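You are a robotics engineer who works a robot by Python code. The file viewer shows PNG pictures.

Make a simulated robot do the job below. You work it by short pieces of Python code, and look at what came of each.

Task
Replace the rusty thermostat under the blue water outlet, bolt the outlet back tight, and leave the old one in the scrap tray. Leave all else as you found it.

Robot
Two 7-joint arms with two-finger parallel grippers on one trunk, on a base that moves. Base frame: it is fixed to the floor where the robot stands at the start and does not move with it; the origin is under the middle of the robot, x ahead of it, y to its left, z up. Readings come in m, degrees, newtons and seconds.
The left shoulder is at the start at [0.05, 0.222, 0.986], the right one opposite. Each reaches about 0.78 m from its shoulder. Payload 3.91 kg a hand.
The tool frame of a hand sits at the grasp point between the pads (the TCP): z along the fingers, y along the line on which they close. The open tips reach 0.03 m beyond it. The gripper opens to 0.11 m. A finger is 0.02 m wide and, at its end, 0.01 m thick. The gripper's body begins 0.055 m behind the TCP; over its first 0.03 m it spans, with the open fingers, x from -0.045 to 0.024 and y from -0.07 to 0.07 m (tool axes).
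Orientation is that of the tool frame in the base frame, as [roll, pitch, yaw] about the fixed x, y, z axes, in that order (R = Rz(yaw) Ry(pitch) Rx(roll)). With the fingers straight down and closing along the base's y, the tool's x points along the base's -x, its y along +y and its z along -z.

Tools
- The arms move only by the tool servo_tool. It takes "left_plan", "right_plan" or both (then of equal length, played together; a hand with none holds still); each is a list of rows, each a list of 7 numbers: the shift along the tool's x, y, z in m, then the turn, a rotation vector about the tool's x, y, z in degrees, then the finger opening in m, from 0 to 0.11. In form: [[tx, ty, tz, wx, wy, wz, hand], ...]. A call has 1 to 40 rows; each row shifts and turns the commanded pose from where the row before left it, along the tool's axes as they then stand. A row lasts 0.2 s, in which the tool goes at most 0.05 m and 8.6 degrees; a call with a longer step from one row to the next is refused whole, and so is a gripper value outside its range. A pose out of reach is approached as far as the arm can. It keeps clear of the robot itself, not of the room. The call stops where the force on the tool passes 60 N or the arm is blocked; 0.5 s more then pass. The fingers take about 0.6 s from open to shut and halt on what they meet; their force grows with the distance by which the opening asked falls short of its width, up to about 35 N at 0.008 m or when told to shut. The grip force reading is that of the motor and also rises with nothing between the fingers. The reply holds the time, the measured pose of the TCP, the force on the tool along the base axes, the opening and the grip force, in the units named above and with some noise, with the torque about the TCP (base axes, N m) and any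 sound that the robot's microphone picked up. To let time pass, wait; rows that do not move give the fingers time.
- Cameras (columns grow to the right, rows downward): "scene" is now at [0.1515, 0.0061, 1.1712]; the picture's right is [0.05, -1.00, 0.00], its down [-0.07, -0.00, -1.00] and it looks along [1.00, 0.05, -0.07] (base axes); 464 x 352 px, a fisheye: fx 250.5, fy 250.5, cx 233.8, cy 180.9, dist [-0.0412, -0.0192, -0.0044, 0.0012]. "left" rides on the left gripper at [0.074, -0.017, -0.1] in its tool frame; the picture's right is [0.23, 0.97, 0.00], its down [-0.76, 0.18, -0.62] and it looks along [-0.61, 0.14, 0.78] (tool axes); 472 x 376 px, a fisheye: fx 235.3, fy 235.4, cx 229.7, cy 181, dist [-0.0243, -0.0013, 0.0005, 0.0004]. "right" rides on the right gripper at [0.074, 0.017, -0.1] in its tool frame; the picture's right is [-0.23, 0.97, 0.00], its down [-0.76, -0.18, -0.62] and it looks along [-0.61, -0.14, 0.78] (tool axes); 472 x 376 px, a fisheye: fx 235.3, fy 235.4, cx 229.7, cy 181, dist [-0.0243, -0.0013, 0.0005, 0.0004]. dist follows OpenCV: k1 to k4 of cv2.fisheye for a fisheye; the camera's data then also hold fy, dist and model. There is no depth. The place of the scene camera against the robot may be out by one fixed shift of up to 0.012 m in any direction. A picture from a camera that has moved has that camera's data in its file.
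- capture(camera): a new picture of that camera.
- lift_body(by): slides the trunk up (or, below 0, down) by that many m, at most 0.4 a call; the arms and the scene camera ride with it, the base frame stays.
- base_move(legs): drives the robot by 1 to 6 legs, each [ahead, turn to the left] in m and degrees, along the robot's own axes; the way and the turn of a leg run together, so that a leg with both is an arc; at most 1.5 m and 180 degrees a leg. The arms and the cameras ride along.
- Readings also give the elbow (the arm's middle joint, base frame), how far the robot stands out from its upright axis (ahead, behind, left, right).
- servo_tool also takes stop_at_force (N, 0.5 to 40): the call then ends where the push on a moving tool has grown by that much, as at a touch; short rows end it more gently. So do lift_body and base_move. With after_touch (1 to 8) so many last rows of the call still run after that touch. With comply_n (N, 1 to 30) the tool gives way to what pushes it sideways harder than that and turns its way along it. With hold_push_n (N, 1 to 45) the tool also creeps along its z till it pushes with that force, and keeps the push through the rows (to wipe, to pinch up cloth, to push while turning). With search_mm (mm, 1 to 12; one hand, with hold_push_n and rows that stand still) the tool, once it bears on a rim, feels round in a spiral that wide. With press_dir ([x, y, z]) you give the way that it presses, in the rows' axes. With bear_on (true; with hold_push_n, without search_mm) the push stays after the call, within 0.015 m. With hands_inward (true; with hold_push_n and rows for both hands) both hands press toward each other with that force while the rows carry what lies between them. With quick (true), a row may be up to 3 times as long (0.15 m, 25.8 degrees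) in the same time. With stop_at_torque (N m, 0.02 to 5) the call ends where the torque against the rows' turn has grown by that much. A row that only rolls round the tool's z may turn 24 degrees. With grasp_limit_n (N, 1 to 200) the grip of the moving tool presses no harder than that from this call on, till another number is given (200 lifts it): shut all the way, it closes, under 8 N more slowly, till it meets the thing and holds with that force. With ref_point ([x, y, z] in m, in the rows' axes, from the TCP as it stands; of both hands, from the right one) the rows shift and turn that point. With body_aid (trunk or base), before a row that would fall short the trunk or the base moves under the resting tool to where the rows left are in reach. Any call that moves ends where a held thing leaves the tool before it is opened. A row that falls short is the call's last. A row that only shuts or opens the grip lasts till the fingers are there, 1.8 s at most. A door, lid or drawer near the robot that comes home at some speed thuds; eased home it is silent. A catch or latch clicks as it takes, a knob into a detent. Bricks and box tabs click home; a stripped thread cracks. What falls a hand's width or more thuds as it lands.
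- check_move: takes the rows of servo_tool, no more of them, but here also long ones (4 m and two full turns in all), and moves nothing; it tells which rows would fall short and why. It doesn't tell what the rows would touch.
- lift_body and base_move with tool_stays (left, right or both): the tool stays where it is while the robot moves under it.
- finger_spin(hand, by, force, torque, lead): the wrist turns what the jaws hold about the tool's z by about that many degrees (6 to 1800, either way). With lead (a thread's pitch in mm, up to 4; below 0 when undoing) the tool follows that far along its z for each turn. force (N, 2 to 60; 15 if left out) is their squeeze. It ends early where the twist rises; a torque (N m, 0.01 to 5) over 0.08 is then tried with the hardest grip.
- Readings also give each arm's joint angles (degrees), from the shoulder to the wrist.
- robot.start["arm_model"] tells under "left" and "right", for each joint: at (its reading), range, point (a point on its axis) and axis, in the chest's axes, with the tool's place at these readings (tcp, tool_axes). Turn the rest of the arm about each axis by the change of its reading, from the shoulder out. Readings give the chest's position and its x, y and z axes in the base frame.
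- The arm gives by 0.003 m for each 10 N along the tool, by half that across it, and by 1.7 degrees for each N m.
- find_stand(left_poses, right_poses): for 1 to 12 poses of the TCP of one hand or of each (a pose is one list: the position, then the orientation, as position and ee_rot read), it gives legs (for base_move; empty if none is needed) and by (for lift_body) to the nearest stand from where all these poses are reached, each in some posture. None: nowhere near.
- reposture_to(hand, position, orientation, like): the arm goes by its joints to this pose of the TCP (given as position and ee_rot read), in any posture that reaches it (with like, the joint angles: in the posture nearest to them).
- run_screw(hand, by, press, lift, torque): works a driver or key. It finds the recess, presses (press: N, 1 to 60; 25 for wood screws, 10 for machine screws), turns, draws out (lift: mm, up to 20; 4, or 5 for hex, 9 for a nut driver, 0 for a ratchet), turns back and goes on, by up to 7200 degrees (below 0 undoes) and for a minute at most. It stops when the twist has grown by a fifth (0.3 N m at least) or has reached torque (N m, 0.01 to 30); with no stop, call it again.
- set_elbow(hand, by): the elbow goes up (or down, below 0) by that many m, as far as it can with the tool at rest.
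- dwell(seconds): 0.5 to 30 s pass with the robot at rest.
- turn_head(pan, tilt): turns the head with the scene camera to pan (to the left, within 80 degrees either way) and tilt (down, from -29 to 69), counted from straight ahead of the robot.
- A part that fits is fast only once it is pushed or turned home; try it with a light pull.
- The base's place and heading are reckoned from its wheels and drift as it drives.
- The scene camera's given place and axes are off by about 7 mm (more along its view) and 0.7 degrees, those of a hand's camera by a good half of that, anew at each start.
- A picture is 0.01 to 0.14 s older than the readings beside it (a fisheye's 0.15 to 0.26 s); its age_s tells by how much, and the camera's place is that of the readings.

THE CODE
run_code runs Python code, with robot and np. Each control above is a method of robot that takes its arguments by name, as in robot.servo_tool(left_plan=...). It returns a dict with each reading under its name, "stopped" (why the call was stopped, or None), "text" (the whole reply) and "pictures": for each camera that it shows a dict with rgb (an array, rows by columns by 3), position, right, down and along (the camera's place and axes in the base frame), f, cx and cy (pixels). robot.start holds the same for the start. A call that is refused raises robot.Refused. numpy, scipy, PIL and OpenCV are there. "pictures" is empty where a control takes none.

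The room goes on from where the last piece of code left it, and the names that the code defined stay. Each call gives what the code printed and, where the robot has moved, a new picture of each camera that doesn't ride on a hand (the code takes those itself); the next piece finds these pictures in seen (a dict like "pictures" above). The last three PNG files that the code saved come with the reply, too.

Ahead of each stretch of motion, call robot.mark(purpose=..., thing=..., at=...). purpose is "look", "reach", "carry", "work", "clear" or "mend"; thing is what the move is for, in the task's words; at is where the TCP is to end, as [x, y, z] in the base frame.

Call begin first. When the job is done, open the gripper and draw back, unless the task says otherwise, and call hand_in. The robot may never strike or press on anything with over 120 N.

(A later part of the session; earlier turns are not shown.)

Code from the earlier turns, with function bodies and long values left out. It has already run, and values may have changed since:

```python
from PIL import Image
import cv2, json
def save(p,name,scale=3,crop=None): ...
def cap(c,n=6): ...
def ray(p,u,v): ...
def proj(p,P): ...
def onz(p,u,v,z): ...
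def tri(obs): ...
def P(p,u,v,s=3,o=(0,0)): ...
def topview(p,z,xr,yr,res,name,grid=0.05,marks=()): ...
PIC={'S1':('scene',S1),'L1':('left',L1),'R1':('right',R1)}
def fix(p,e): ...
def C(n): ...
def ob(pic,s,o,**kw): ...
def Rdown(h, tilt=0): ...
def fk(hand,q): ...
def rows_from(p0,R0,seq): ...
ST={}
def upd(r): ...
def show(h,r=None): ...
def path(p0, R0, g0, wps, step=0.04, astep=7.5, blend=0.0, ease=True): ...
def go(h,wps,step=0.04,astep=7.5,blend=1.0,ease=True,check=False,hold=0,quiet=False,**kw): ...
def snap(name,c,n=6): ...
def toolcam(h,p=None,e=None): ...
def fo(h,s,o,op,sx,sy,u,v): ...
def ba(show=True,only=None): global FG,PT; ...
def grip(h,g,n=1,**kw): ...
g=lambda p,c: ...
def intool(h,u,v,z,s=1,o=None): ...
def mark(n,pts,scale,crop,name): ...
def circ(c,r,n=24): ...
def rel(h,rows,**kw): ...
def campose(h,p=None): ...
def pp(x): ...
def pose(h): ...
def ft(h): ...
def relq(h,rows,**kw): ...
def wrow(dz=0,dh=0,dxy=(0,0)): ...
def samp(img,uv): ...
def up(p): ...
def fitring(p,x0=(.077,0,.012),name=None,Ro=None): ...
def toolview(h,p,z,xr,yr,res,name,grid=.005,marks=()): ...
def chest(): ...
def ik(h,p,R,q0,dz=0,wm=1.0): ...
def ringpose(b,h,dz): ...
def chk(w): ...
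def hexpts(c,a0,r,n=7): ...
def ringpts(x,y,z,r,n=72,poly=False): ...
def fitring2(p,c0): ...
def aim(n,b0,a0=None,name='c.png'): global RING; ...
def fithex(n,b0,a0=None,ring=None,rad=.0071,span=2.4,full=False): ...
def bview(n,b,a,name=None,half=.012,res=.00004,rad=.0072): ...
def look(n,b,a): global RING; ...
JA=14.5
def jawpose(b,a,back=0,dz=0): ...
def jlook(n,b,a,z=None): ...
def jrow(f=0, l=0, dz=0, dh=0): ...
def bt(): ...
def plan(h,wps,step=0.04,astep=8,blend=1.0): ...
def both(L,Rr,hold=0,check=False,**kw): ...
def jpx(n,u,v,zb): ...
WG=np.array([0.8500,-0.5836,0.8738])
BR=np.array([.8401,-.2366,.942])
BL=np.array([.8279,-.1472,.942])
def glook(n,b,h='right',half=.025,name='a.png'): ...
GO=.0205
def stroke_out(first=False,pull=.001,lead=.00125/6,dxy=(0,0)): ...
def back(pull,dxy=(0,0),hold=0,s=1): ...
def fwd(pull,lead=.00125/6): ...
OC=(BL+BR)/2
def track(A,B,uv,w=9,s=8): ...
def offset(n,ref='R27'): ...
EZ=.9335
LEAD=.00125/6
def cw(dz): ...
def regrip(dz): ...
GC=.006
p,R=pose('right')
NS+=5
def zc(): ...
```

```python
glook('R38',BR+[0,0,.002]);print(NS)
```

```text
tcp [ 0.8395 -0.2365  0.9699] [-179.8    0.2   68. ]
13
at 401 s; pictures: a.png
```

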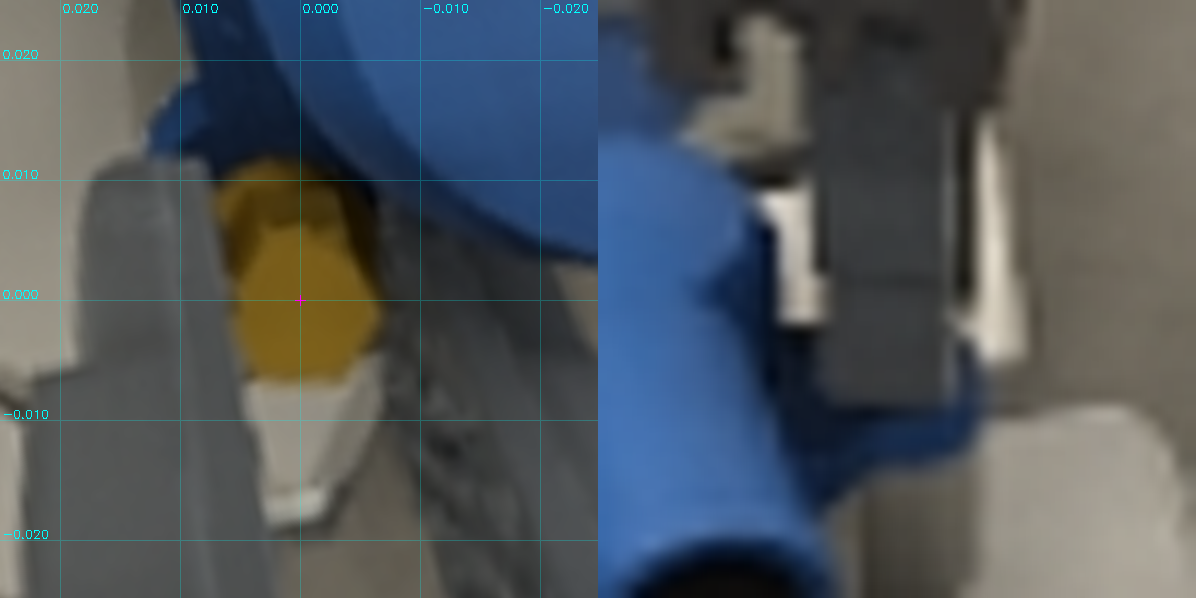

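```python
relq('right',[[0]*6+[GO],[0,0,0,0,0,-18,GO],[0,0,0,0,0,-12,GO],[0]*6+[GC],[0,0,0,0,0,15,GC],[0,0,.0001,0,0,15,GC]])
while NS<21:
    relq('right',regrip(zc()*.5)+cw(LEAD));NS+=1
    assert np.linalg.norm(ft('right')[0])<9 and abs(ft('right')[1][2])<.14
while NS<28:
    relq('right',regrip(zc()*.5))
    r=relq('right',cw(LEAD),stop_at_torque=.16);NS+=1
    if r['stopped'] or abs(ft('right')[1][2])>.14: break
print(NS);show('right');glook('R38',BR)
```

```text
t 404.0 [ 0.8399 -0.2363  0.9693] [-179.8     0.12   68.  ] ref [ 0.8398 -0.2363  0.9423] [-0.15  0.17 -0.4 ] [-0.03 -0.03  0.02] 0.0122  
t 406.9 [ 0.84   -0.2367  0.9696] [-179.53    0.02   68.05] ref [ 0.8398 -0.2366  0.9426] [-0.69  0.69 -2.01] [-0.02 -0.05 -0.03] 0.0122  
t 409.7 [ 0.8398 -0.2363  0.968 ] [-179.73    0.28   67.8 ] ref [ 0.8396 -0.2363  0.941 ] [-2.4   0.22 -0.39] [-0.03 -0.04  0.04] 0.0121  
t 412.6 [ 0.8399 -0.236   0.9684] [-179.7     0.22   67.76] ref [ 0.8398 -0.236   0.9414] [ 0.18 -0.62 -0.8 ] [ 0.03  0.03 -0.02] 0.0121  
t 415.4 [ 0.8416 -0.2365  0.9692] [-179.52   -0.02   67.92] ref [ 0.8414 -0.2364  0.9422] [ 1.07 -0.54  0.2 ] [-0.03 -0.05  0.  ] 0.0121  
t 418.3 [ 0.8403 -0.2372  0.9667] [-179.63    0.06   67.89] ref [ 0.8401 -0.2372  0.9397] [ 1.15 -0.9   0.3 ] [ 0.02 -0.08 -0.01] 0.0121  
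t 421.1 [ 0.8413 -0.2375  0.9682] [-179.59    0.11   67.85] ref [ 0.8411 -0.2375  0.9412] [-3.68 -0.01  0.91] [-0.04 -0.02 -0.02] 0.0121  
t 424.0 [ 0.84   -0.2361  0.9679] [-179.67    0.04   67.91] ref [ 0.8398 -0.2361  0.9409] [-0.5   0.09 -0.2 ] [ 0.01  0.02 -0.  ] 0.0121  
t 426.6 [ 0.8394 -0.2367  0.9684] [-179.77   -0.15   67.93] ref [ 0.8393 -0.2366  0.9414] [ 0.38  0.38 -1.1 ] [ 0.02 -0.03 -0.02] 0.0121  
t 428.9 [ 0.8407 -0.2368  0.9673] [-179.96   -0.06  128.21] ref [ 0.8406 -0.2368  0.9403] [0.24 0.19 0.5 ] [-0.02  0.01 -0.01] 0.0121  
t 429.9 [ 0.8398 -0.2363  0.9659] [-179.87    0.04   67.74] ref [ 0.8397 -0.2363  0.9389] [-3.31 -0.16  0.2 ] [ 0.02 -0.01 -0.01] 0.0121  
t 432.4 [ 0.8407 -0.2355  0.9666] [-179.84    0.04  127.99] ref [ 0.8407 -0.2356  0.9396] [-0.82 -0.9  -0.2 ] [-0.03 -0.03  0.03] 0.0121  
t 433.4 [ 0.8401 -0.2364  0.967 ] [-179.84   -0.09   68.04] ref [ 0.84   -0.2363  0.94  ] [ 0.15  0.91 -0.2 ] [-0.   -0.03 -0.02] 0.0121  
t 435.6 [ 0.8393 -0.2356  0.9681] [-179.77   -0.16  127.92] ref [ 0.8392 -0.2356  0.9411] [ 0.85 -0.11 -1.3 ] [ 0.06 -0.01  0.03] 0.0121  
t 436.6 [ 0.84   -0.2365  0.968 ] [-179.89   -0.03   68.05] ref [ 0.84   -0.2365  0.941 ] [-0.22 -0.02 -2.7 ] [-0.01 -0.03 -0.08] 0.0121  
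t 438.9 [ 0.8394 -0.2354  0.9674] [-179.69   -0.04  128.26] ref [ 0.8392 -0.2355  0.9404] [-0.21  0.59 -0.1 ] [ 0.1   0.02 -0.05] 0.0121  
t 439.8 [ 0.8401 -0.2361  0.9668] [-179.72    0.06  115.21] ref [ 0.84   -0.2362  0.9398] [ 0.6  -1.04  0.2 ] [ 0.01  0.   -0.11] 0.0123 stopped in row 3 (right hand): the torque grew by the amount asked; the commanded pose is now the measured one 
25
t 439.8 p [0.8418, -0.2355, 0.9671] rot [-179.8, 0.1, 115.3] F [-1.2, 0.1, -0.2] T [0.0, 0.01, 0.11] open 0.0123 gf 22.4 
  q [88.1, 27.0, -84.0, 87.5, -91.9, 95.3, -47.3] chest z 1.1393 stopped stopped in row 3 (right hand): the torque grew by the amount asked; the commanded pose is now the measured one
  >> right joints allow a turn about the tool's z of: [220.0, -120.0]
  >> stopped in row 3 (right hand): the torque grew by the amount asked; the commanded pose is now the measured one
tcp [ 0.8401 -0.2361  0.9668] [-179.7    0.1  115.2]
at 440 s; pictures: scene, a.png
```

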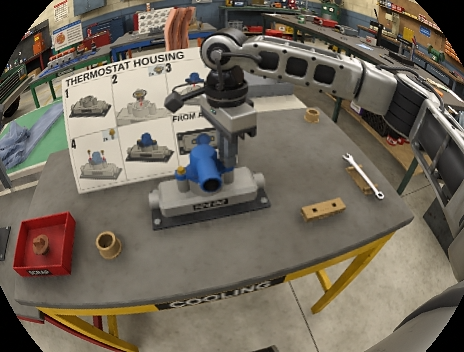

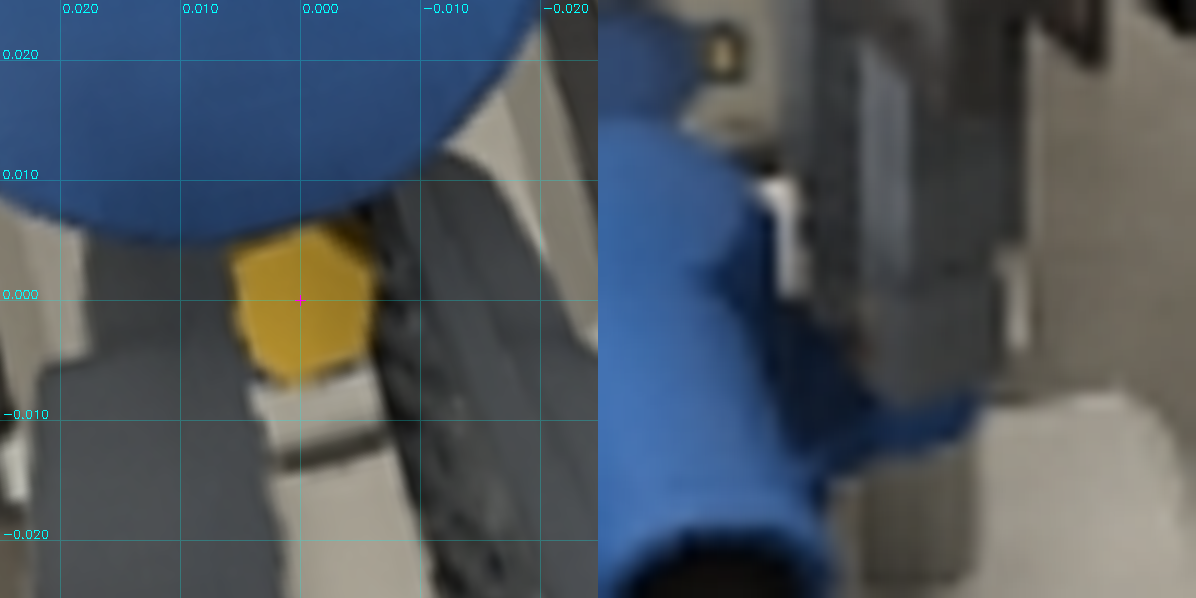

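```python
robot.mark(purpose='clear',thing='the right bolt of the outlet',at=list(BR+[0,0,.06]))
relq('right',[[0]*6+[GO]])
robot.mark(purpose='reach',thing='the wrench',at=list(WG))
p,R=pose('right');WG=np.array([.8508,-.5835,.8742])
go('right',[(p+[0,0,.035],R,GO),([.848,-.50,.97],Rdown(45),.028),(WG+[0,0,.035],Rdown(8.3),.028),(WG,Rdown(8.3),.028)],hold=2,blend=.6,astep=8.3)
snap('R39','right',4);toolview('right',PIC['R39'][1],.017,(-.02,.092),(-.03,.03),.00015,'a.png',.01);pp(pose('right'))
ex=np.array([np.cos(np.radians(7.8)),np.sin(np.radians(7.8)),0]);ey=np.array([-ex[1],ex[0],0])
U,V=np.meshgrid(np.arange(-.045,.045,.0001),np.arange(.885,.845,-.0001));X=np.array([OC[0],OC[1],0])-.04*ex-U[...,None]*ey+V[...,None]*np.array([0,0,1.])
ims=[]
for n in ['S1','S2','S3','S4','S27','S5','S6','S7','Sx']:
    uv=proj(C(n),X).astype(np.float32);im=cv2.remap(cv2.cvtColor(PIC[n][1]['rgb'],cv2.COLOR_RGB2GRAY),uv[...,0],uv[...,1],cv2.INTER_LANCZOS4).astype(np.float32)
    if ims:
        W=np.eye(2,3,dtype=np.float32);_,W=cv2.findTransformECC(ims[0],im,W,cv2.MOTION_TRANSLATION);im=cv2.warpAffine(im,W,im.shape[::-1],flags=cv2.WARP_INVERSE_MAP+1)
    ims.append(im)
Image.fromarray(np.clip(np.mean(ims,0)*1.4,0,255).astype(np.uint8)).save('b.png')
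```

```text
t 440.3 [ 0.8396 -0.2369  0.967 ] [-179.67    0.    114.72] ref [ 0.8395 -0.237   0.94  ] [ 0.22 -0.04  0.11] [ 0.    0.04 -0.02] 0.0203  
t 444.3 p [0.852, -0.5829, 0.8746] rot [179.9, -0.3, 8.5] F [-0.5, -0.3, -0.2] T [0.01, 0.02, -0.01] open 0.026 gf 0.1 
  q [76.1, 69.9, -85.5, 83.7, -93.9, 80.8, 12.9] chest z 1.1394 stopped None
  >> left_mean force: [0.56, 0.43, 0.11]
  >> right_mean force: [-0.26, -0.17, -0.03]
  >> right joints allow a turn about the tool's z of: [160.0, -180.0]
[ 0.8517 -0.5822  0.8753] [-180.     -0.24    8.52]
at 444 s; pictures: scene, a.png, b.png
```

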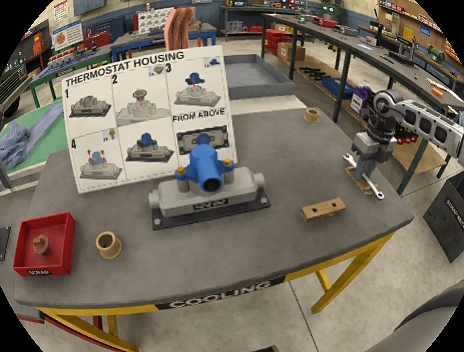

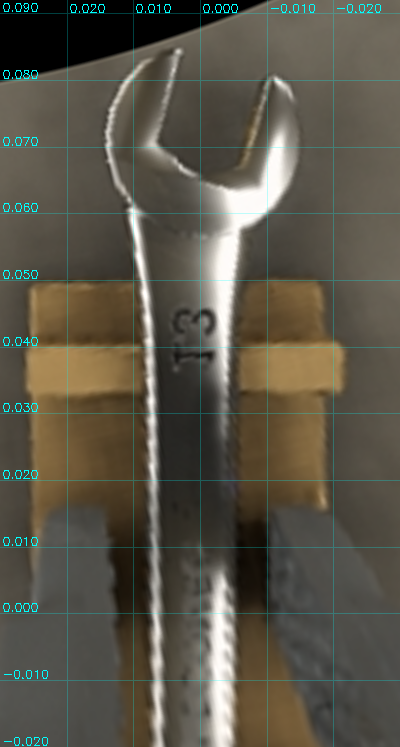

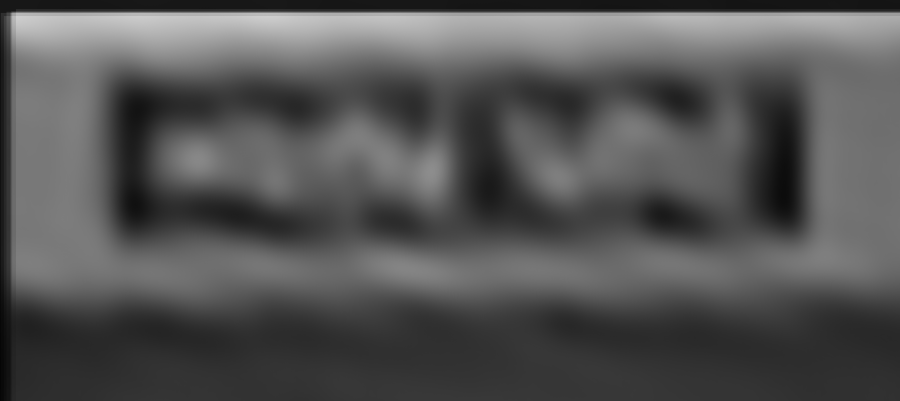

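```python
relq('right',[[0,.0008,.001,0,0,0,.026],[0]*6+[0.]]);assert .011<ST['right_opening']<.014
robot.mark(purpose='carry',thing='the wrench, to the right bolt of the outlet',at=list(jawpose(BR,122)[0]))
p,R=pose('right');WG4=p.copy()
w=[(p+[0,0,.04],R),([.86,-.46,.96],Rdown(60)),jawpose(BR,120,.04,.003),jawpose(BR,122,.0135)]
go('right',w,hold=3,astep=8.3)
jlook('R40',BR,122)
```

```text
t 445.0 [ 0.8516 -0.5836  0.8737] [179.96  -0.31   8.55] ref [ 0.8517 -0.5836  0.8467] [ 0.59 -0.52 -0.6 ] [ 0.03 -0.03 -0.02] 0.0125  
t 448.9 p [0.874, -0.3174, 0.9582] rot [-179.8, 0.2, 107.2] F [-0.1, -1.7, -1.1] T [-0.02, -0.06, 0.06] open 0.0125 gf 34.7 
  q [86.9, 37.0, -83.7, 85.3, -92.9, 94.5, -51.6] chest z 1.1391 stopped None
  >> left_mean force: [-0.03, -0.27, -0.04]
  >> right_mean force: [0.26, -1.34, -1.0]
  >> right joints allow a turn about the tool's z of: [220.0, -120.0]
jaw world [ 0.8496 -0.2477  0.9394] 121.76770772758941
at 449 s; pictures: scene, a.png
```

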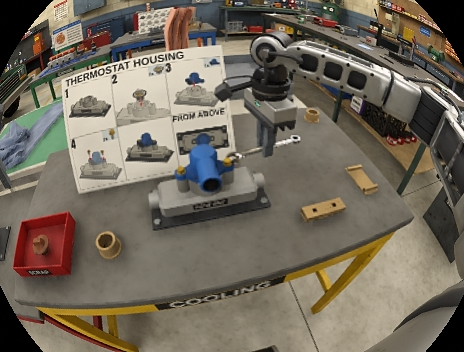

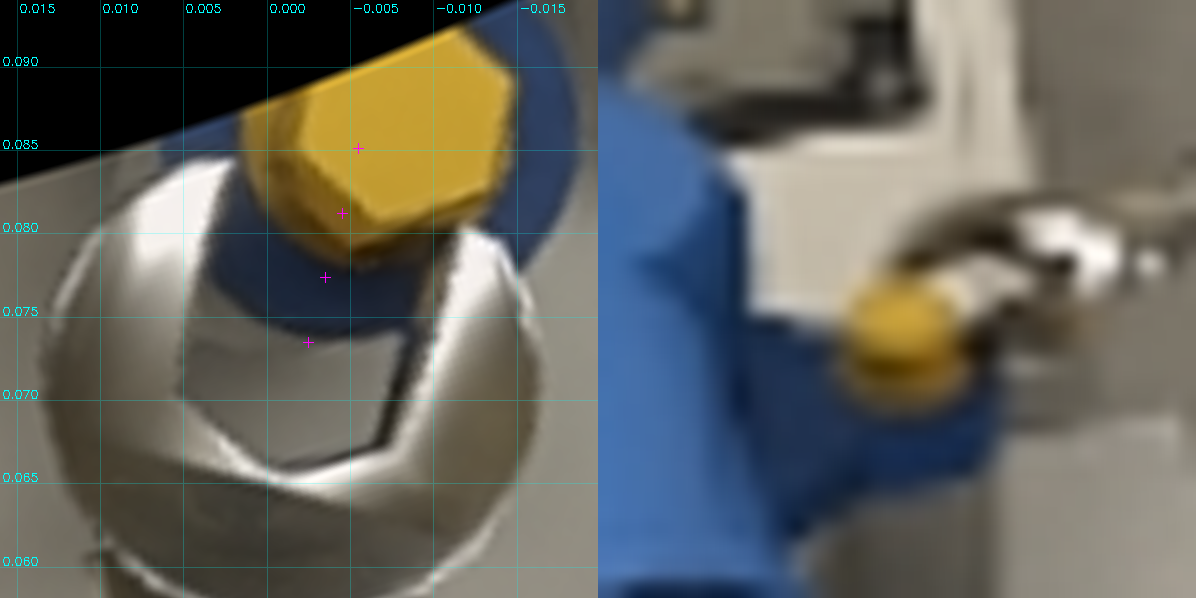

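```python
JAW=np.array([.0740,-.0020,.0195]);REF=list(JAW)
BRm=jpx('R40',408,113,BR[2]);print(BRm)
robot.mark(purpose='work',thing='the right bolt of the outlet',at=list(jawpose(BR,100)[0]))
go('right',[jawpose(BRm,119.5,.0145),jawpose(BRm,119.5,0)],step=.004,astep=2,blend=.3,hold=2,stop_at_force=8)
jlook('R41',BR,120)
```

```text
[ 0.8398 -0.2363  0.942 ]
t 451.1 p [0.862, -0.3071, 0.9571] rot [-180.0, 0.1, 104.7] F [1.7, 1.0, -1.9] T [0.03, -0.05, -0.15] open 0.0125 gf 34.7 
  q [86.7, 37.0, -83.5, 88.6, -92.8, 94.5, -45.8] chest z 1.1392 stopped None
  >> left_mean force: [0.04, 0.12, -0.05]
  >> right_mean force: [2.08, 0.13, -0.72]
  >> right joints allow a turn about the tool's z of: [220.0, -120.0]
jaw world [ 0.8399 -0.2357  0.9383] 119.26785821975673
at 451 s; pictures: scene, a.png
```

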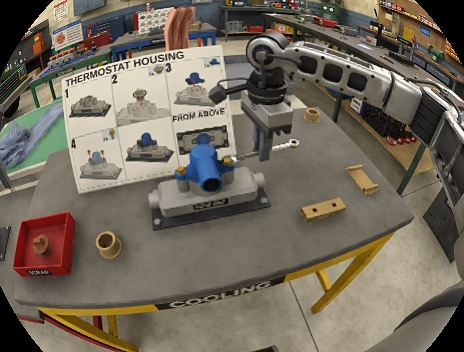

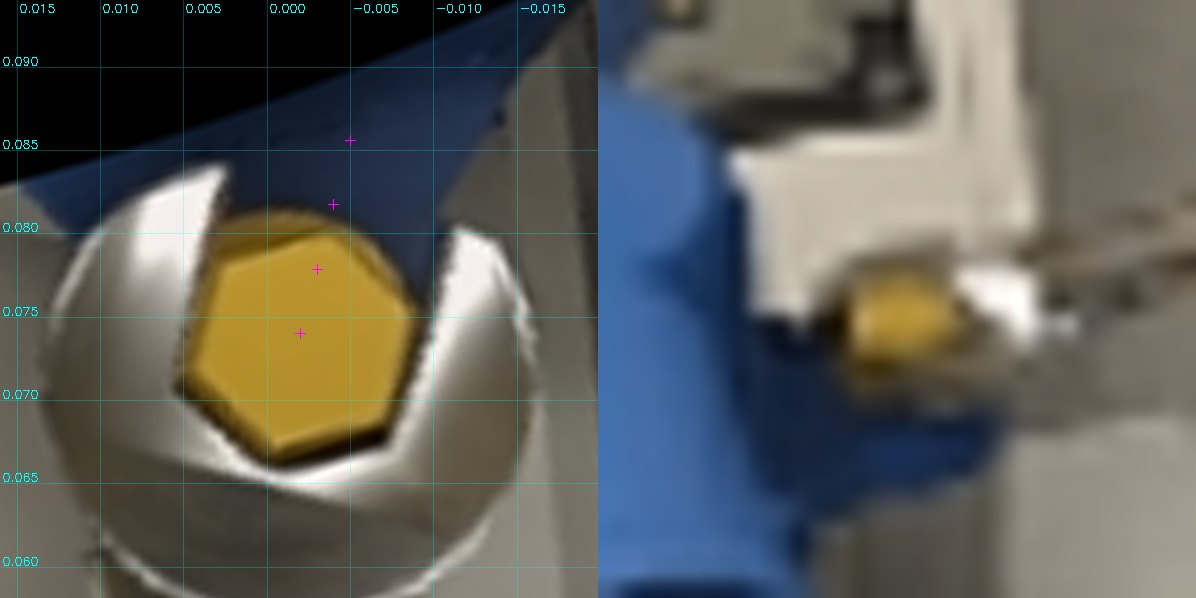

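```python
def extra():
    return [l for l in ST['text'].split('\n') if l.split(':')[0] not in robot.start and 'mean force' not in l and 'joints allow' not in l]
for i in range(4):
    relq('right',[wrow(0,-2)]*2+[[0]*6],ref_point=REF);print('  bolt torque',round(bt(),2),extra())
    if abs(bt())>.7: break
jlook('R41',BR,120)
```

```text
t 451.9 [ 0.8559 -0.3086  0.9577] [179.92  -0.03 100.61] ref [ 0.8404 -0.2363  0.9383] [2.16 2.03 0.8 ] [-0.03 -0.01  0.15] 0.0125  
  bolt torque -0.0 []
t 452.8 [ 0.8509 -0.3092  0.9578] [179.86  -0.16  96.87] ref [ 0.8401 -0.2359  0.9386] [0.41 4.08 1.01] [ 0.04 -0.01  0.05] 0.0125  
  bolt torque -0.25 []
t 453.5 [ 0.8465 -0.3096  0.9577] [179.94   0.01  93.01] ref [ 0.8407 -0.2358  0.9382] [0.54 4.93 1.61] [ 0.02 -0.06  0.01] 0.0125  
  bolt torque -0.36 []
t 454.1 [ 0.8419 -0.3092  0.9578] [179.83   0.1   89.47] ref [ 0.8407 -0.2352  0.9381] [2.14 4.48 0.51] [-0.   -0.06 -0.  ] 0.0125  
  bolt torque -0.34 []
jaw world [ 0.8407 -0.2352  0.9381] 103.97044053488372
at 454 s; pictures: scene, a.png
```

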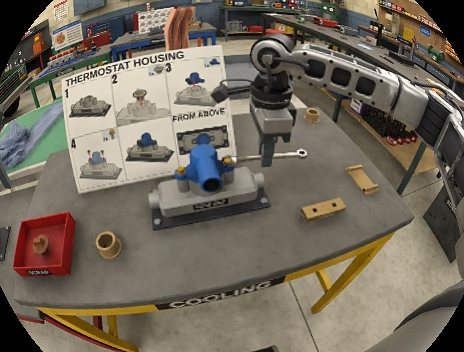

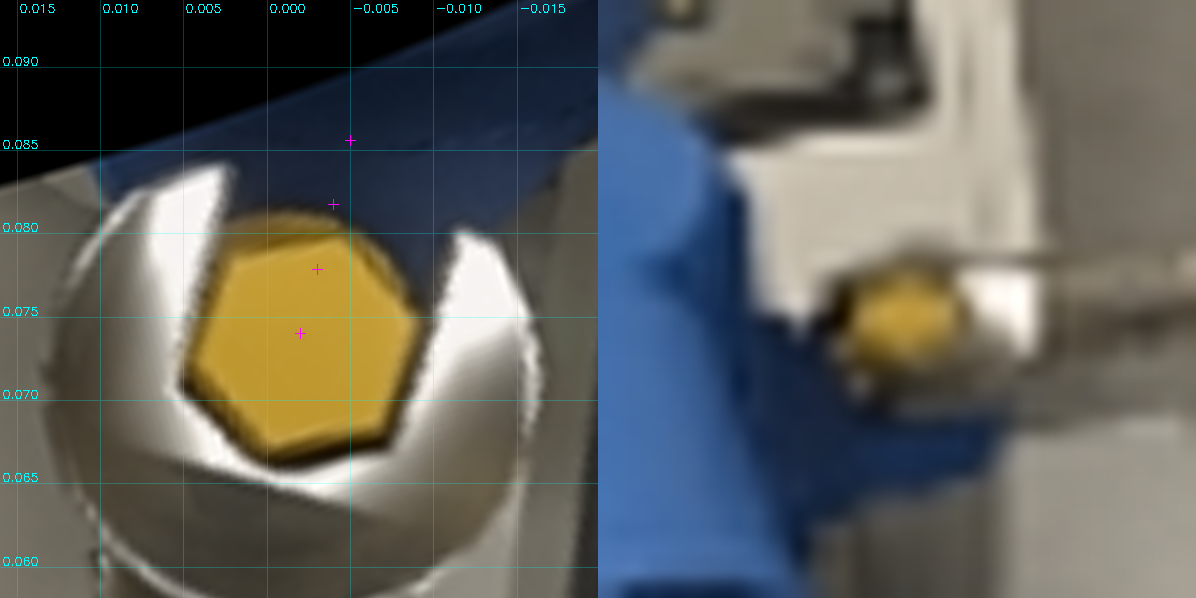

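```python
for i in range(3):
    relq('right',[wrow(0,-4)]*2+[[0]*6],ref_point=REF);print('  bolt torque',round(bt(),2),extra())
    if abs(bt())>1.0: break
jlook('R41',BR,120)
```

```text
t 454.9 [ 0.8315 -0.3098  0.9585] [179.84  -0.07  81.48] ref [ 0.8406 -0.2363  0.939 ] [-0.41  6.03  0.02] [-0.12 -0.   -0.14] 0.0125  
  bolt torque -0.59 []
t 455.6 [ 0.8226 -0.308   0.9585] [179.77  -0.28  73.53] ref [ 0.8418 -0.2364  0.9393] [2.52 6.44 1.94] [-0.17 -0.   -0.19] 0.0125  
  bolt torque -0.67 []
t 456.3 [ 0.8103 -0.3051  0.958 ] [179.52  -0.    65.54] ref [ 0.8392 -0.237   0.9384] [3.86 7.01 2.86] [-0.2  -0.04 -0.32] 0.0125  
  bolt torque -0.85 []
jaw world [ 0.8392 -0.237   0.9384] 80.04204477917432
at 456 s; pictures: scene, a.png
```

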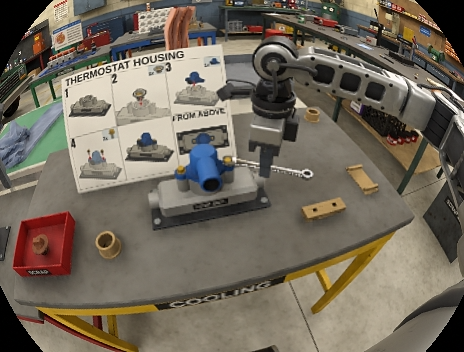

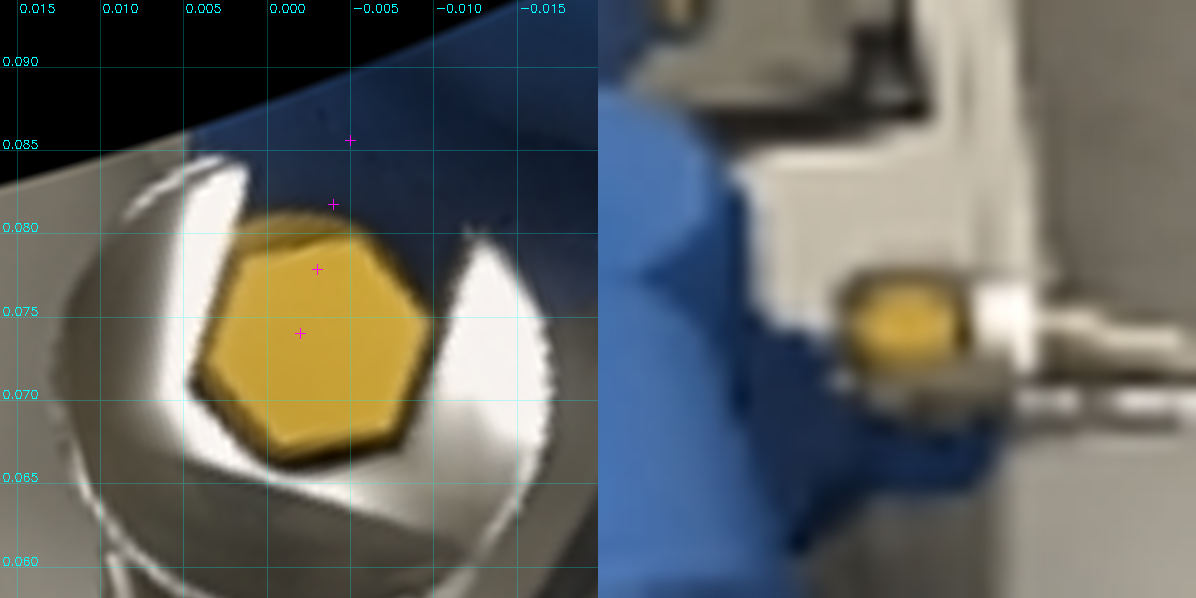

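```python
def unload(a=4.5):
    relq('right',[wrow(0,a/2)]*2,ref_point=REF);print('  bolt torque',round(bt(),2))
unload()
p,R=pose('right');aR=R.as_euler('xyz',degrees=True)[2]+JA;d=np.array([np.cos(np.radians(aR)),np.sin(np.radians(aR)),0]);print(aR)
robot.mark(purpose='carry',thing='the wrench, to the left bolt of the outlet',at=list(jawpose(BL,-2)[0]))
w=[(p-.022*d+[0,0,.001],R),([.80,-.325,1.025],Rdown(58)),([.755,-.22,1.035],Rdown(15)),([.735,-.12,1.025],Rdown(-16.5)),jawpose(BL,-2,.02,.02),jawpose(BL,-2,.0145,.0005)]
go('right',w,check=True,blend=.5)
go('right',w,hold=3,blend=.5,astep=8.3)
jlook('R42',BL,0)
```

```text
t 457.1 [ 0.8157 -0.3077  0.9585] [179.81   0.33  69.15] ref [ 0.8402 -0.2379  0.9385] [-0.24  2.98  1.61] [-0.05 -0.06  0.17] 0.0125  
  bolt torque -0.05
83.64751069256506
16 every row is in reach
t 460.7 p [0.7426, -0.1259, 0.9604] rot [-179.6, 0.4, -15.9] F [0.0, -0.5, -1.1] T [0.02, 0.03, -0.06] open 0.0125 gf 34.2 
  q [90.6, 12.0, -88.4, 95.2, -89.1, 91.1, 106.7] chest z 1.1373 stopped None
  >> left_mean force: [0.07, 0.41, 0.01]
  >> right_mean force: [-0.66, -0.21, -0.87]
  >> right joints allow a turn about the tool's z of: [60.0, -270.0]
jaw world [ 0.8123 -0.145   0.9412] -1.4958449058310066
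at 461 s; pictures: scene, a.png
```

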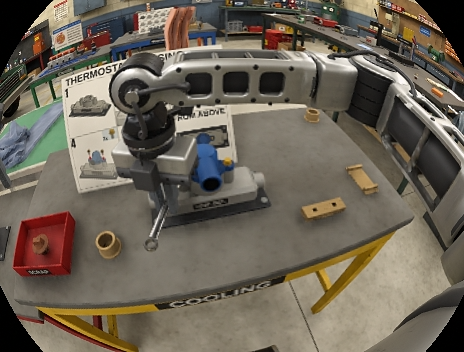

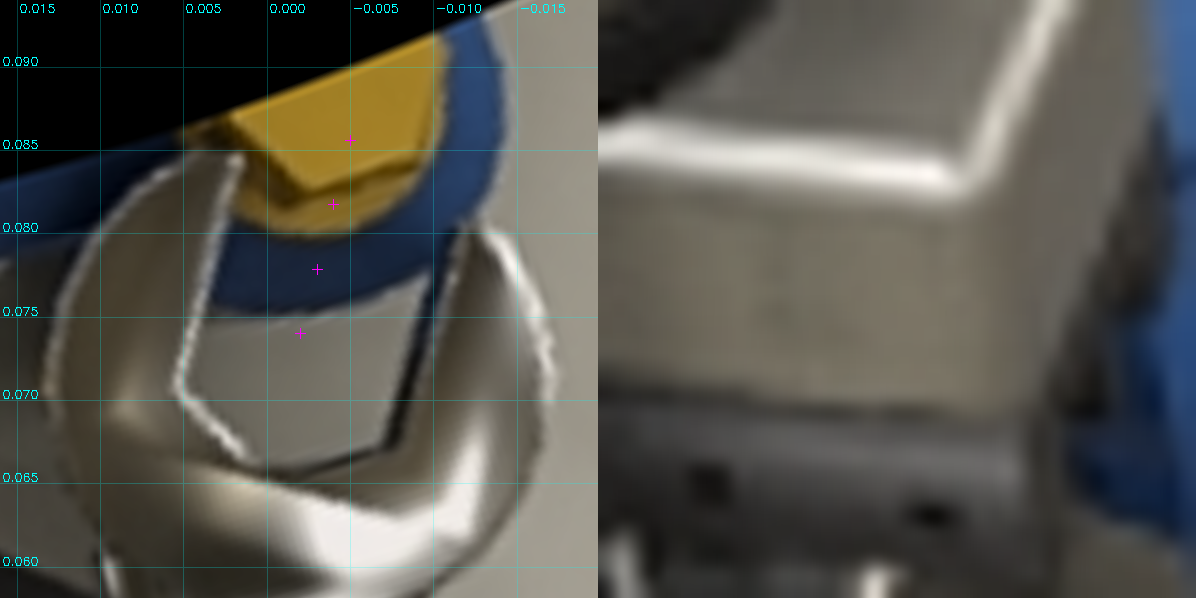

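```python
BLm=jpx('R42',342,80,BL[2]);print(BLm)
robot.mark(purpose='work',thing='the left bolt of the outlet',at=list(jawpose(BL,-85)[0]))
r=go('right',[jawpose(BLm,-4.5,.0148),jawpose(BLm,-4.5,0)],step=.004,astep=2,blend=.3,hold=2,stop_at_force=8)
jlook('R43',BL,0)
```

```text
[ 0.8276 -0.1468  0.942 ]
t 462.9 p [0.7575, -0.1251, 0.9572] rot [179.9, -0.2, -19.4] F [-0.7, -2.9, -0.7] T [-0.08, -0.01, -0.19] open 0.0125 gf 34.9 
  q [90.6, 11.0, -88.9, 91.2, -89.5, 91.4, 107.2] chest z 1.1373 stopped None
  >> left_mean force: [-0.45, 0.09, 0.22]
  >> right_mean force: [-1.05, -2.5, -0.55]
  >> right joints allow a turn about the tool's z of: [60.0, -270.0]
jaw world [ 0.826  -0.1471  0.9385] -4.949730779802849
at 463 s; pictures: scene, a.png
```

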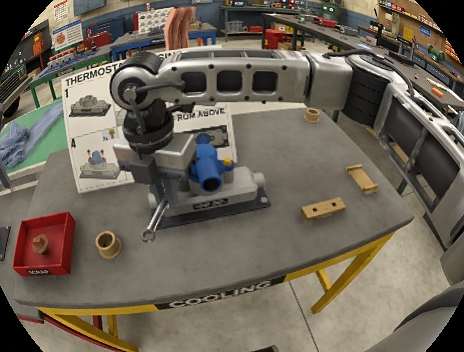

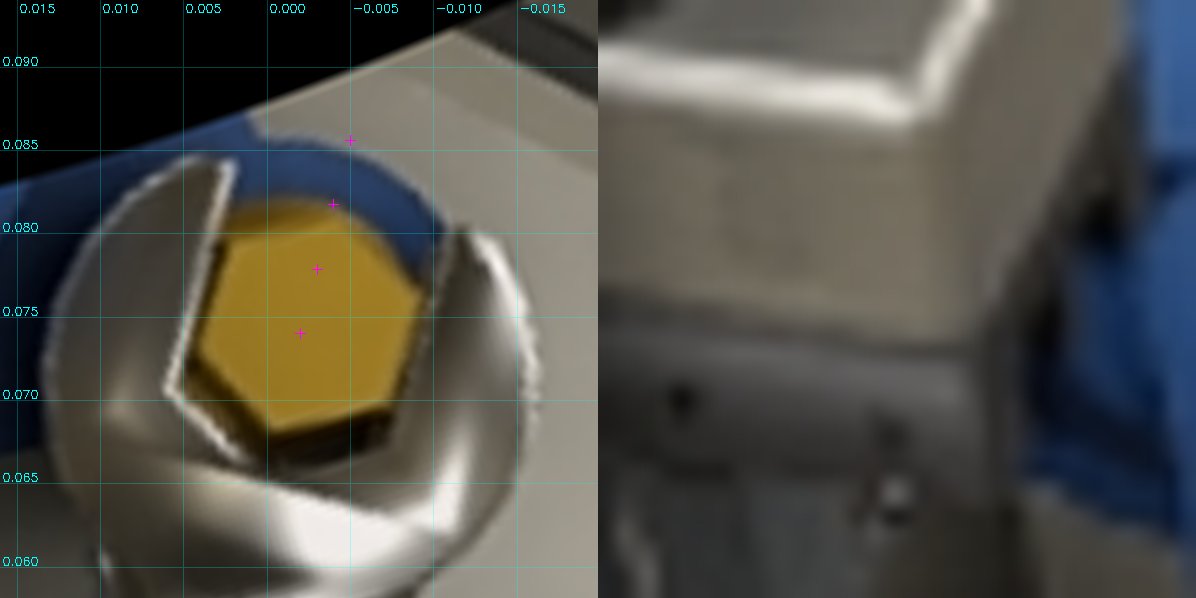

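```python
relq('right',[jrow(.0007,-.0002,0,-3)]+[wrow(0,-6)]*3+[wrow(0,-3)],ref_point=REF);print('  bolt torque',round(bt(),2),extra())
for i in range(2):
    if abs(bt())>1.3 or extra(): break
    relq('right',[wrow(0,-4),wrow(0,-6),wrow(0,-5),wrow(0,-3)]+[[0]*6],ref_point=REF);print('  bolt torque',round(bt(),2),extra())
jlook('R43',BL,0);print(ST['right_joint angles'])
```

```text
t 464.4 [ 0.7718 -0.098   0.9578] [179.72  -0.15 -42.81] ref [ 0.8274 -0.1469  0.9385] [0.95 6.47 2.23] [-0.11  0.03 -0.22] 0.0125  
  bolt torque -0.7 []
t 465.5 [ 0.7868 -0.0846  0.9578] [179.44  -0.13 -60.14] ref [ 0.8253 -0.1479  0.9384] [2.44 7.39 0.98] [-0.06  0.13 -0.38] 0.0126  
  bolt torque -0.93 []
t 466.7 [ 0.8073 -0.0751  0.9577] [179.3   -0.32 -77.45] ref [ 0.8252 -0.1471  0.9386] [4.13 9.52 0.64] [-0.22  0.09 -0.62] 0.0128  
  bolt torque -1.33 []
jaw world [ 0.8252 -0.1471  0.9386] -62.950872343869676
[90.7, -1.3, -89.2, 66.3, -89.1, 91.7, 152.7]
at 467 s; pictures: scene, a.png
```

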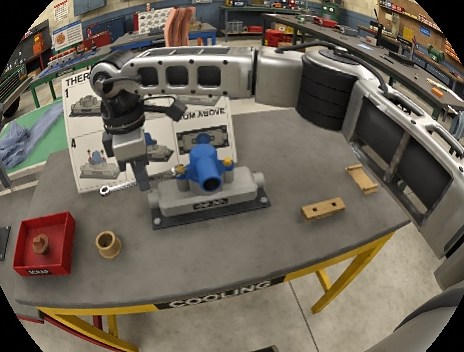

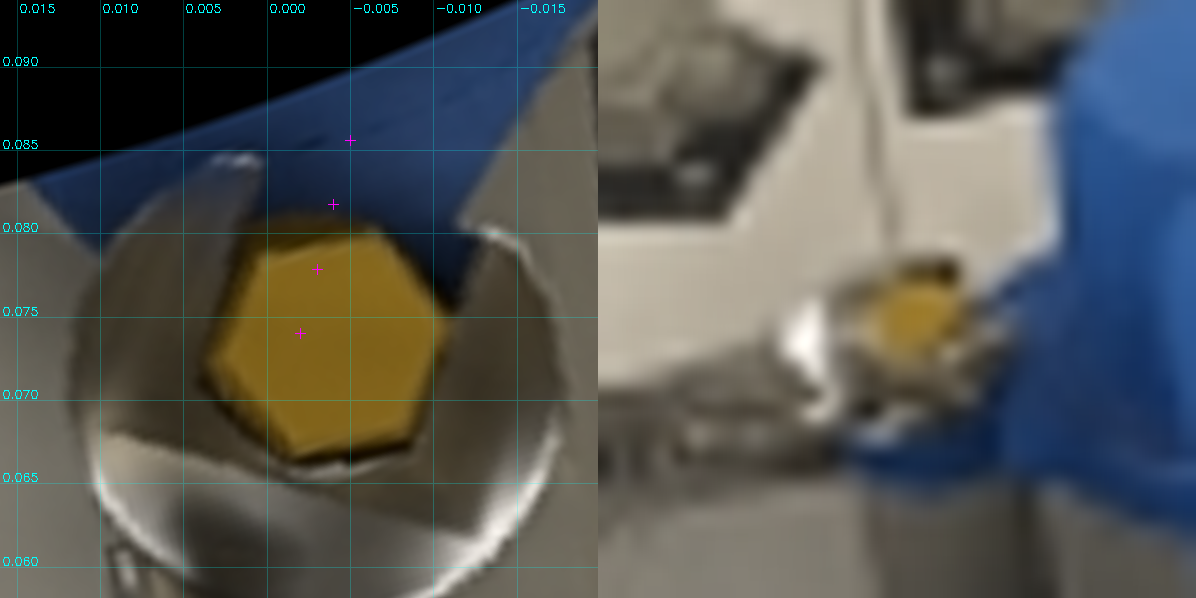

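```python
rows=[np.array(wrow(0,a))+[0,-.0002,0,0,0,0] for a in (-3,-5,-6,-6,-4,-2)]+[[0]*6]
relq('right',rows,ref_point=REF);print('  bolt torque',round(bt(),2),extra())
jlook('R43',BL,0);print(ST['right_joint angles'])
```

```text
t 468.1 [ 0.8384 -0.0745  0.9589] [ 178.89   -0.09 -102.87] ref [ 0.8235 -0.1471  0.9394] [ 6.6  14.04  2.18] [-0.22  0.14 -0.75] 0.0133  
  bolt torque -1.8 []
jaw world [ 0.8235 -0.1471  0.9394] -88.3708717676588
[90.7, -4.2, -89.0, 55.5, -88.8, 91.4, 170.1]
at 468 s; pictures: scene, a.png
```

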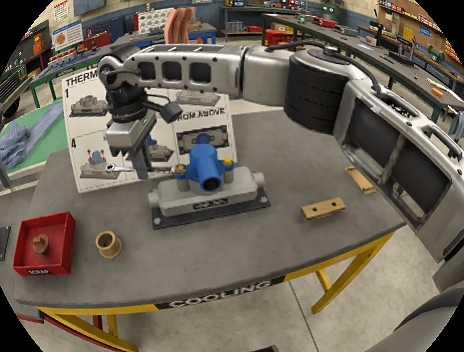

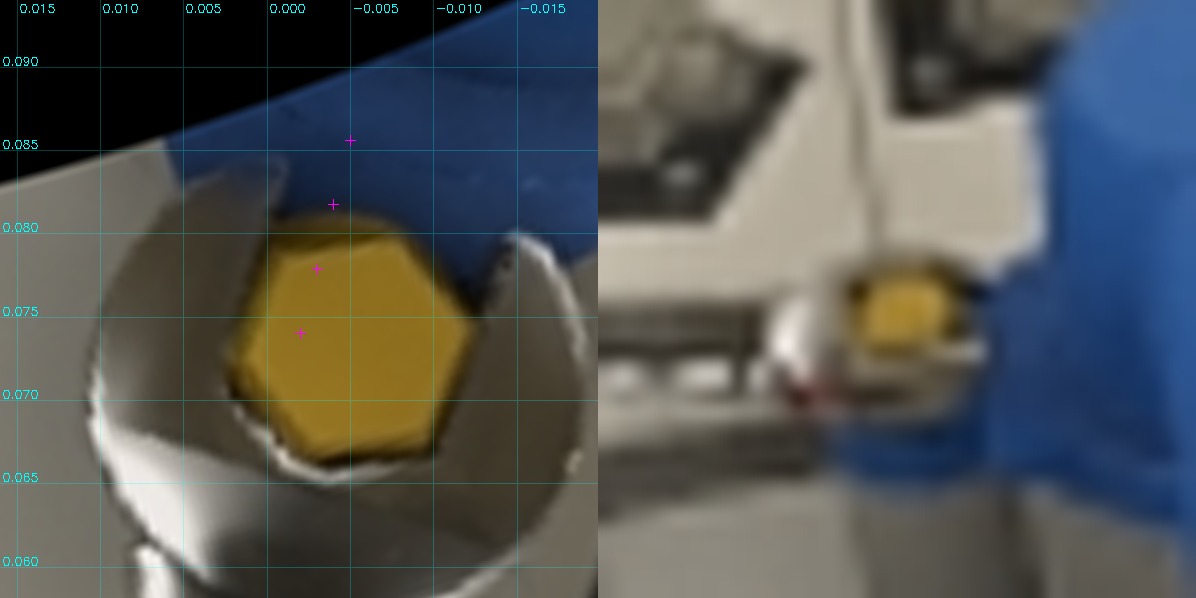

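```python
relq('right',[np.array(wrow(0,4.2))+[0,.0006,0,0,0,0]]*2+[[0]*6],ref_point=REF);print('  bolt torque',round(bt(),2))
jlook('R44',BL,0);Image.open('a.png').save('b.png')
assert abs(bt())<.3
p,R=pose('right');aL=R.as_euler('xyz',degrees=True)[2]+JA;d=np.array([np.cos(np.radians(aL)),np.sin(np.radians(aL)),0]);print(aL)
robot.mark(purpose='carry',thing='the wrench, to the right bolt of the outlet',at=list(jawpose(BR,85)[0]))
w=[(p-.02*d+[0,0,.001],R),([.815,-.06,1.025],Rdown(-85)),([.775,-.19,1.035],Rdown(-5)),([.805,-.325,1.025],Rdown(62)),jawpose(BR,85,.02,.02),jawpose(BR,85,.0145,.0005)]
go('right',w,check=True,blend=.5,astep=8.3)
```

```text
t 468.9 [ 0.8347 -0.0728  0.9579] [179.63  -0.17 -97.21] ref [ 0.8272 -0.1465  0.9386] [0.33 2.58 0.02] [-0.07  0.05  0.21] 0.0127  
  bolt torque 0.02
jaw world [ 0.8272 -0.1465  0.9386] -82.71106836476602
-82.71106836476605
24 every row is in reach
at 469 s; pictures: scene, a.png, b.png
```

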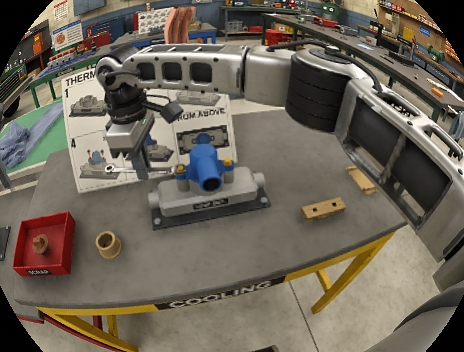

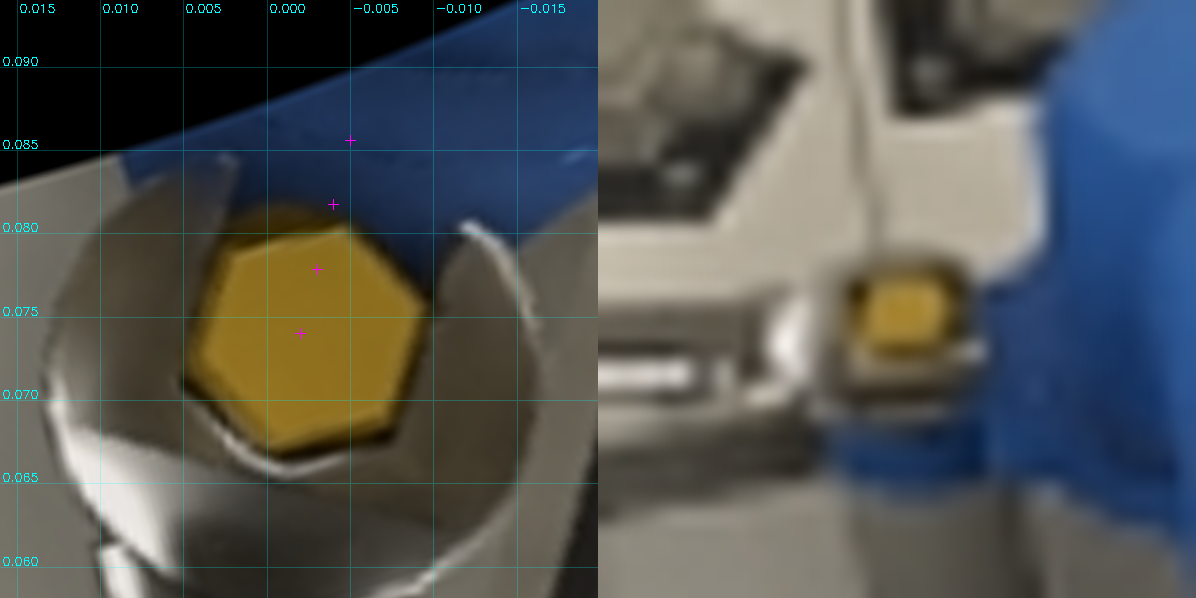

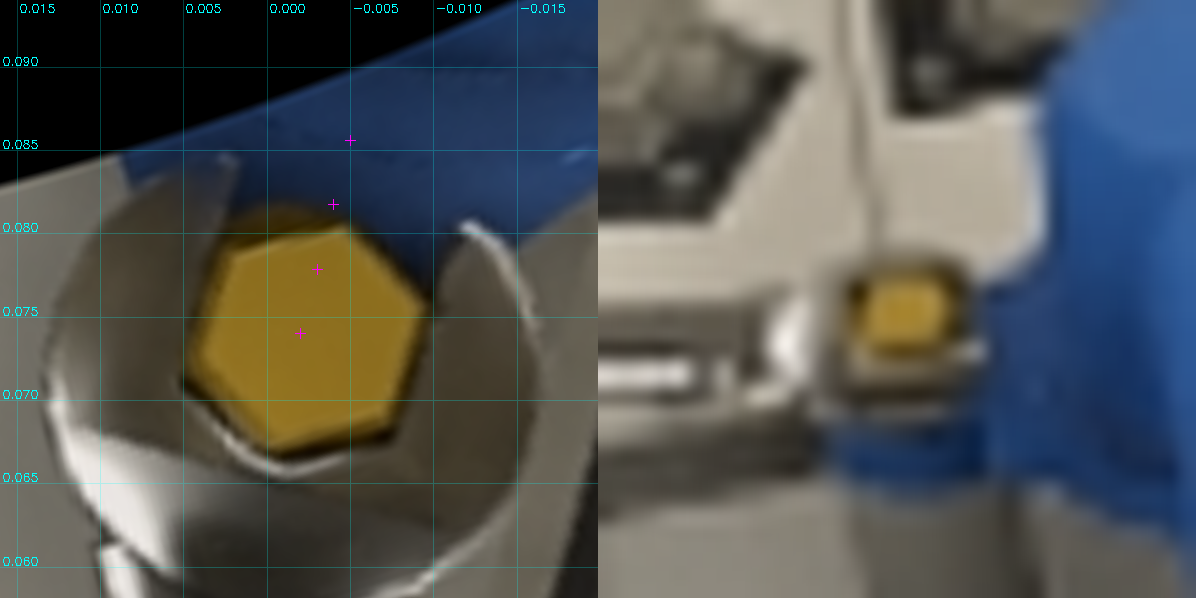

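```python
go('right',w,hold=3,blend=.5,astep=8.3)
jlook('R45',BR,0)
```

```text
t 474.4 p [0.8188, -0.3211, 0.9578] rot [-180.0, -0.1, 70.6] F [1.4, 0.1, -0.5] T [-0.01, -0.03, 0.04] open 0.0127 gf 34.8 
  q [85.5, 43.7, -82.2, 101.5, -92.3, 95.2, -5.8] chest z 1.1387 stopped None
  >> left_mean force: [-0.28, -0.05, 0.13]
  >> right_mean force: [0.38, -0.2, -0.98]
  >> right joints allow a turn about the tool's z of: [180.0, -160.0]
jaw world [ 0.8415 -0.2502  0.9387] 85.25970160590866
at 474 s; pictures: scene, a.png
```

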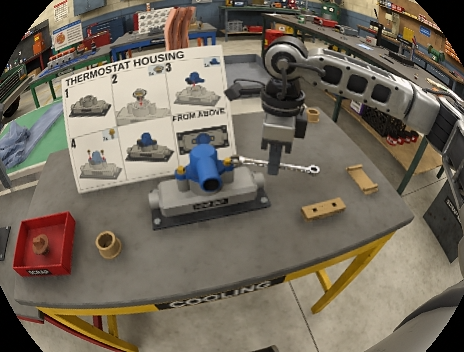

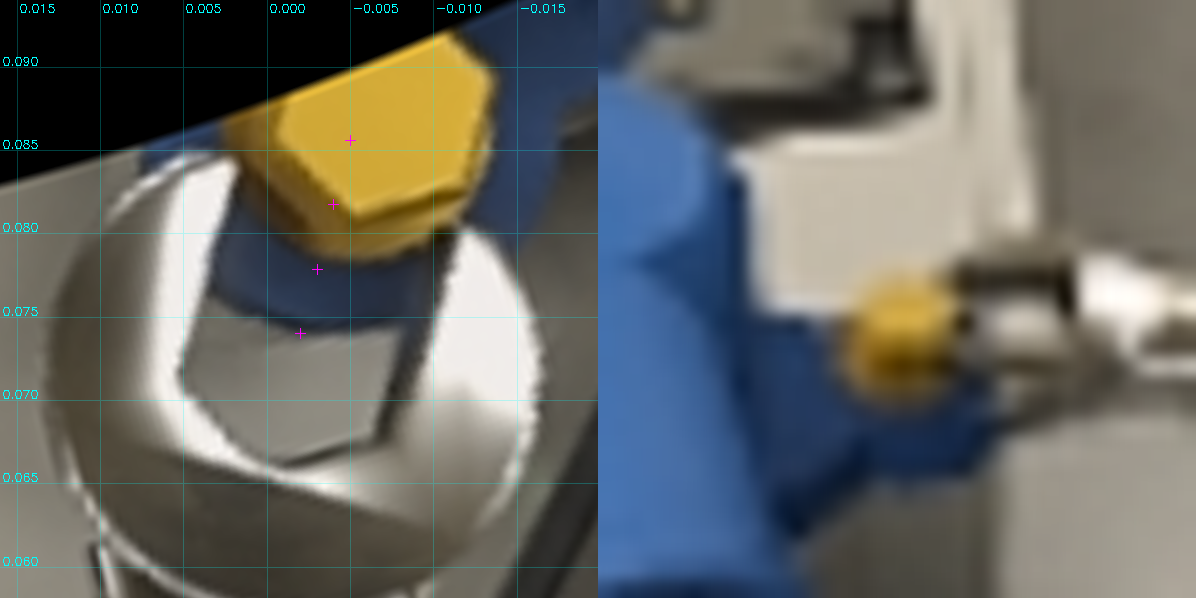

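```python
JAW=np.array([.0741,-.0021,.0195]);REF=list(JAW)
BRm=jpx('R45',387,107,BR[2]);print(BRm)
robot.mark(purpose='work',thing='the right bolt of the outlet',at=list(jawpose(BR,33)[0]))
r=go('right',[jawpose(BRm,84.5,.0138),jawpose(BRm,84.5,0)],step=.004,astep=2,blend=.3,hold=1,stop_at_force=8)
assert not r['stopped']
relq('right',[np.array(wrow(0,a))+[0,-.0002,0,0,0,0] for a in (-3,-5,-6,-6,-6,-5,-3)]+[[0]*6],ref_point=REF);print('  bolt torque',round(bt(),2),extra())
jlook('R46',BR,0)
```

```text
[ 0.841  -0.2357  0.942 ]
t 476.2 p [0.8184, -0.3075, 0.9594] rot [-179.9, 0.0, 70.1] F [-0.4, -0.5, -0.6] T [0.03, -0.02, -0.03] open 0.0127 gf 35.1 
  q [85.6, 41.4, -82.2, 100.7, -92.3, 95.4, -3.7] chest z 1.1387 stopped None
  >> right joints allow a turn about the tool's z of: [170.0, -160.0]
t 478.1 [ 0.7829 -0.2858  0.9592] [179.4   -0.31  37.06] ref [ 0.841  -0.2396  0.9401] [ 1.82 10.51  1.92] [-0.19  0.1  -0.75] 0.013  
  bolt torque -1.53 []
jaw world [ 0.841  -0.2396  0.9401] 51.56014401611453
at 478 s; pictures: scene, a.png
```

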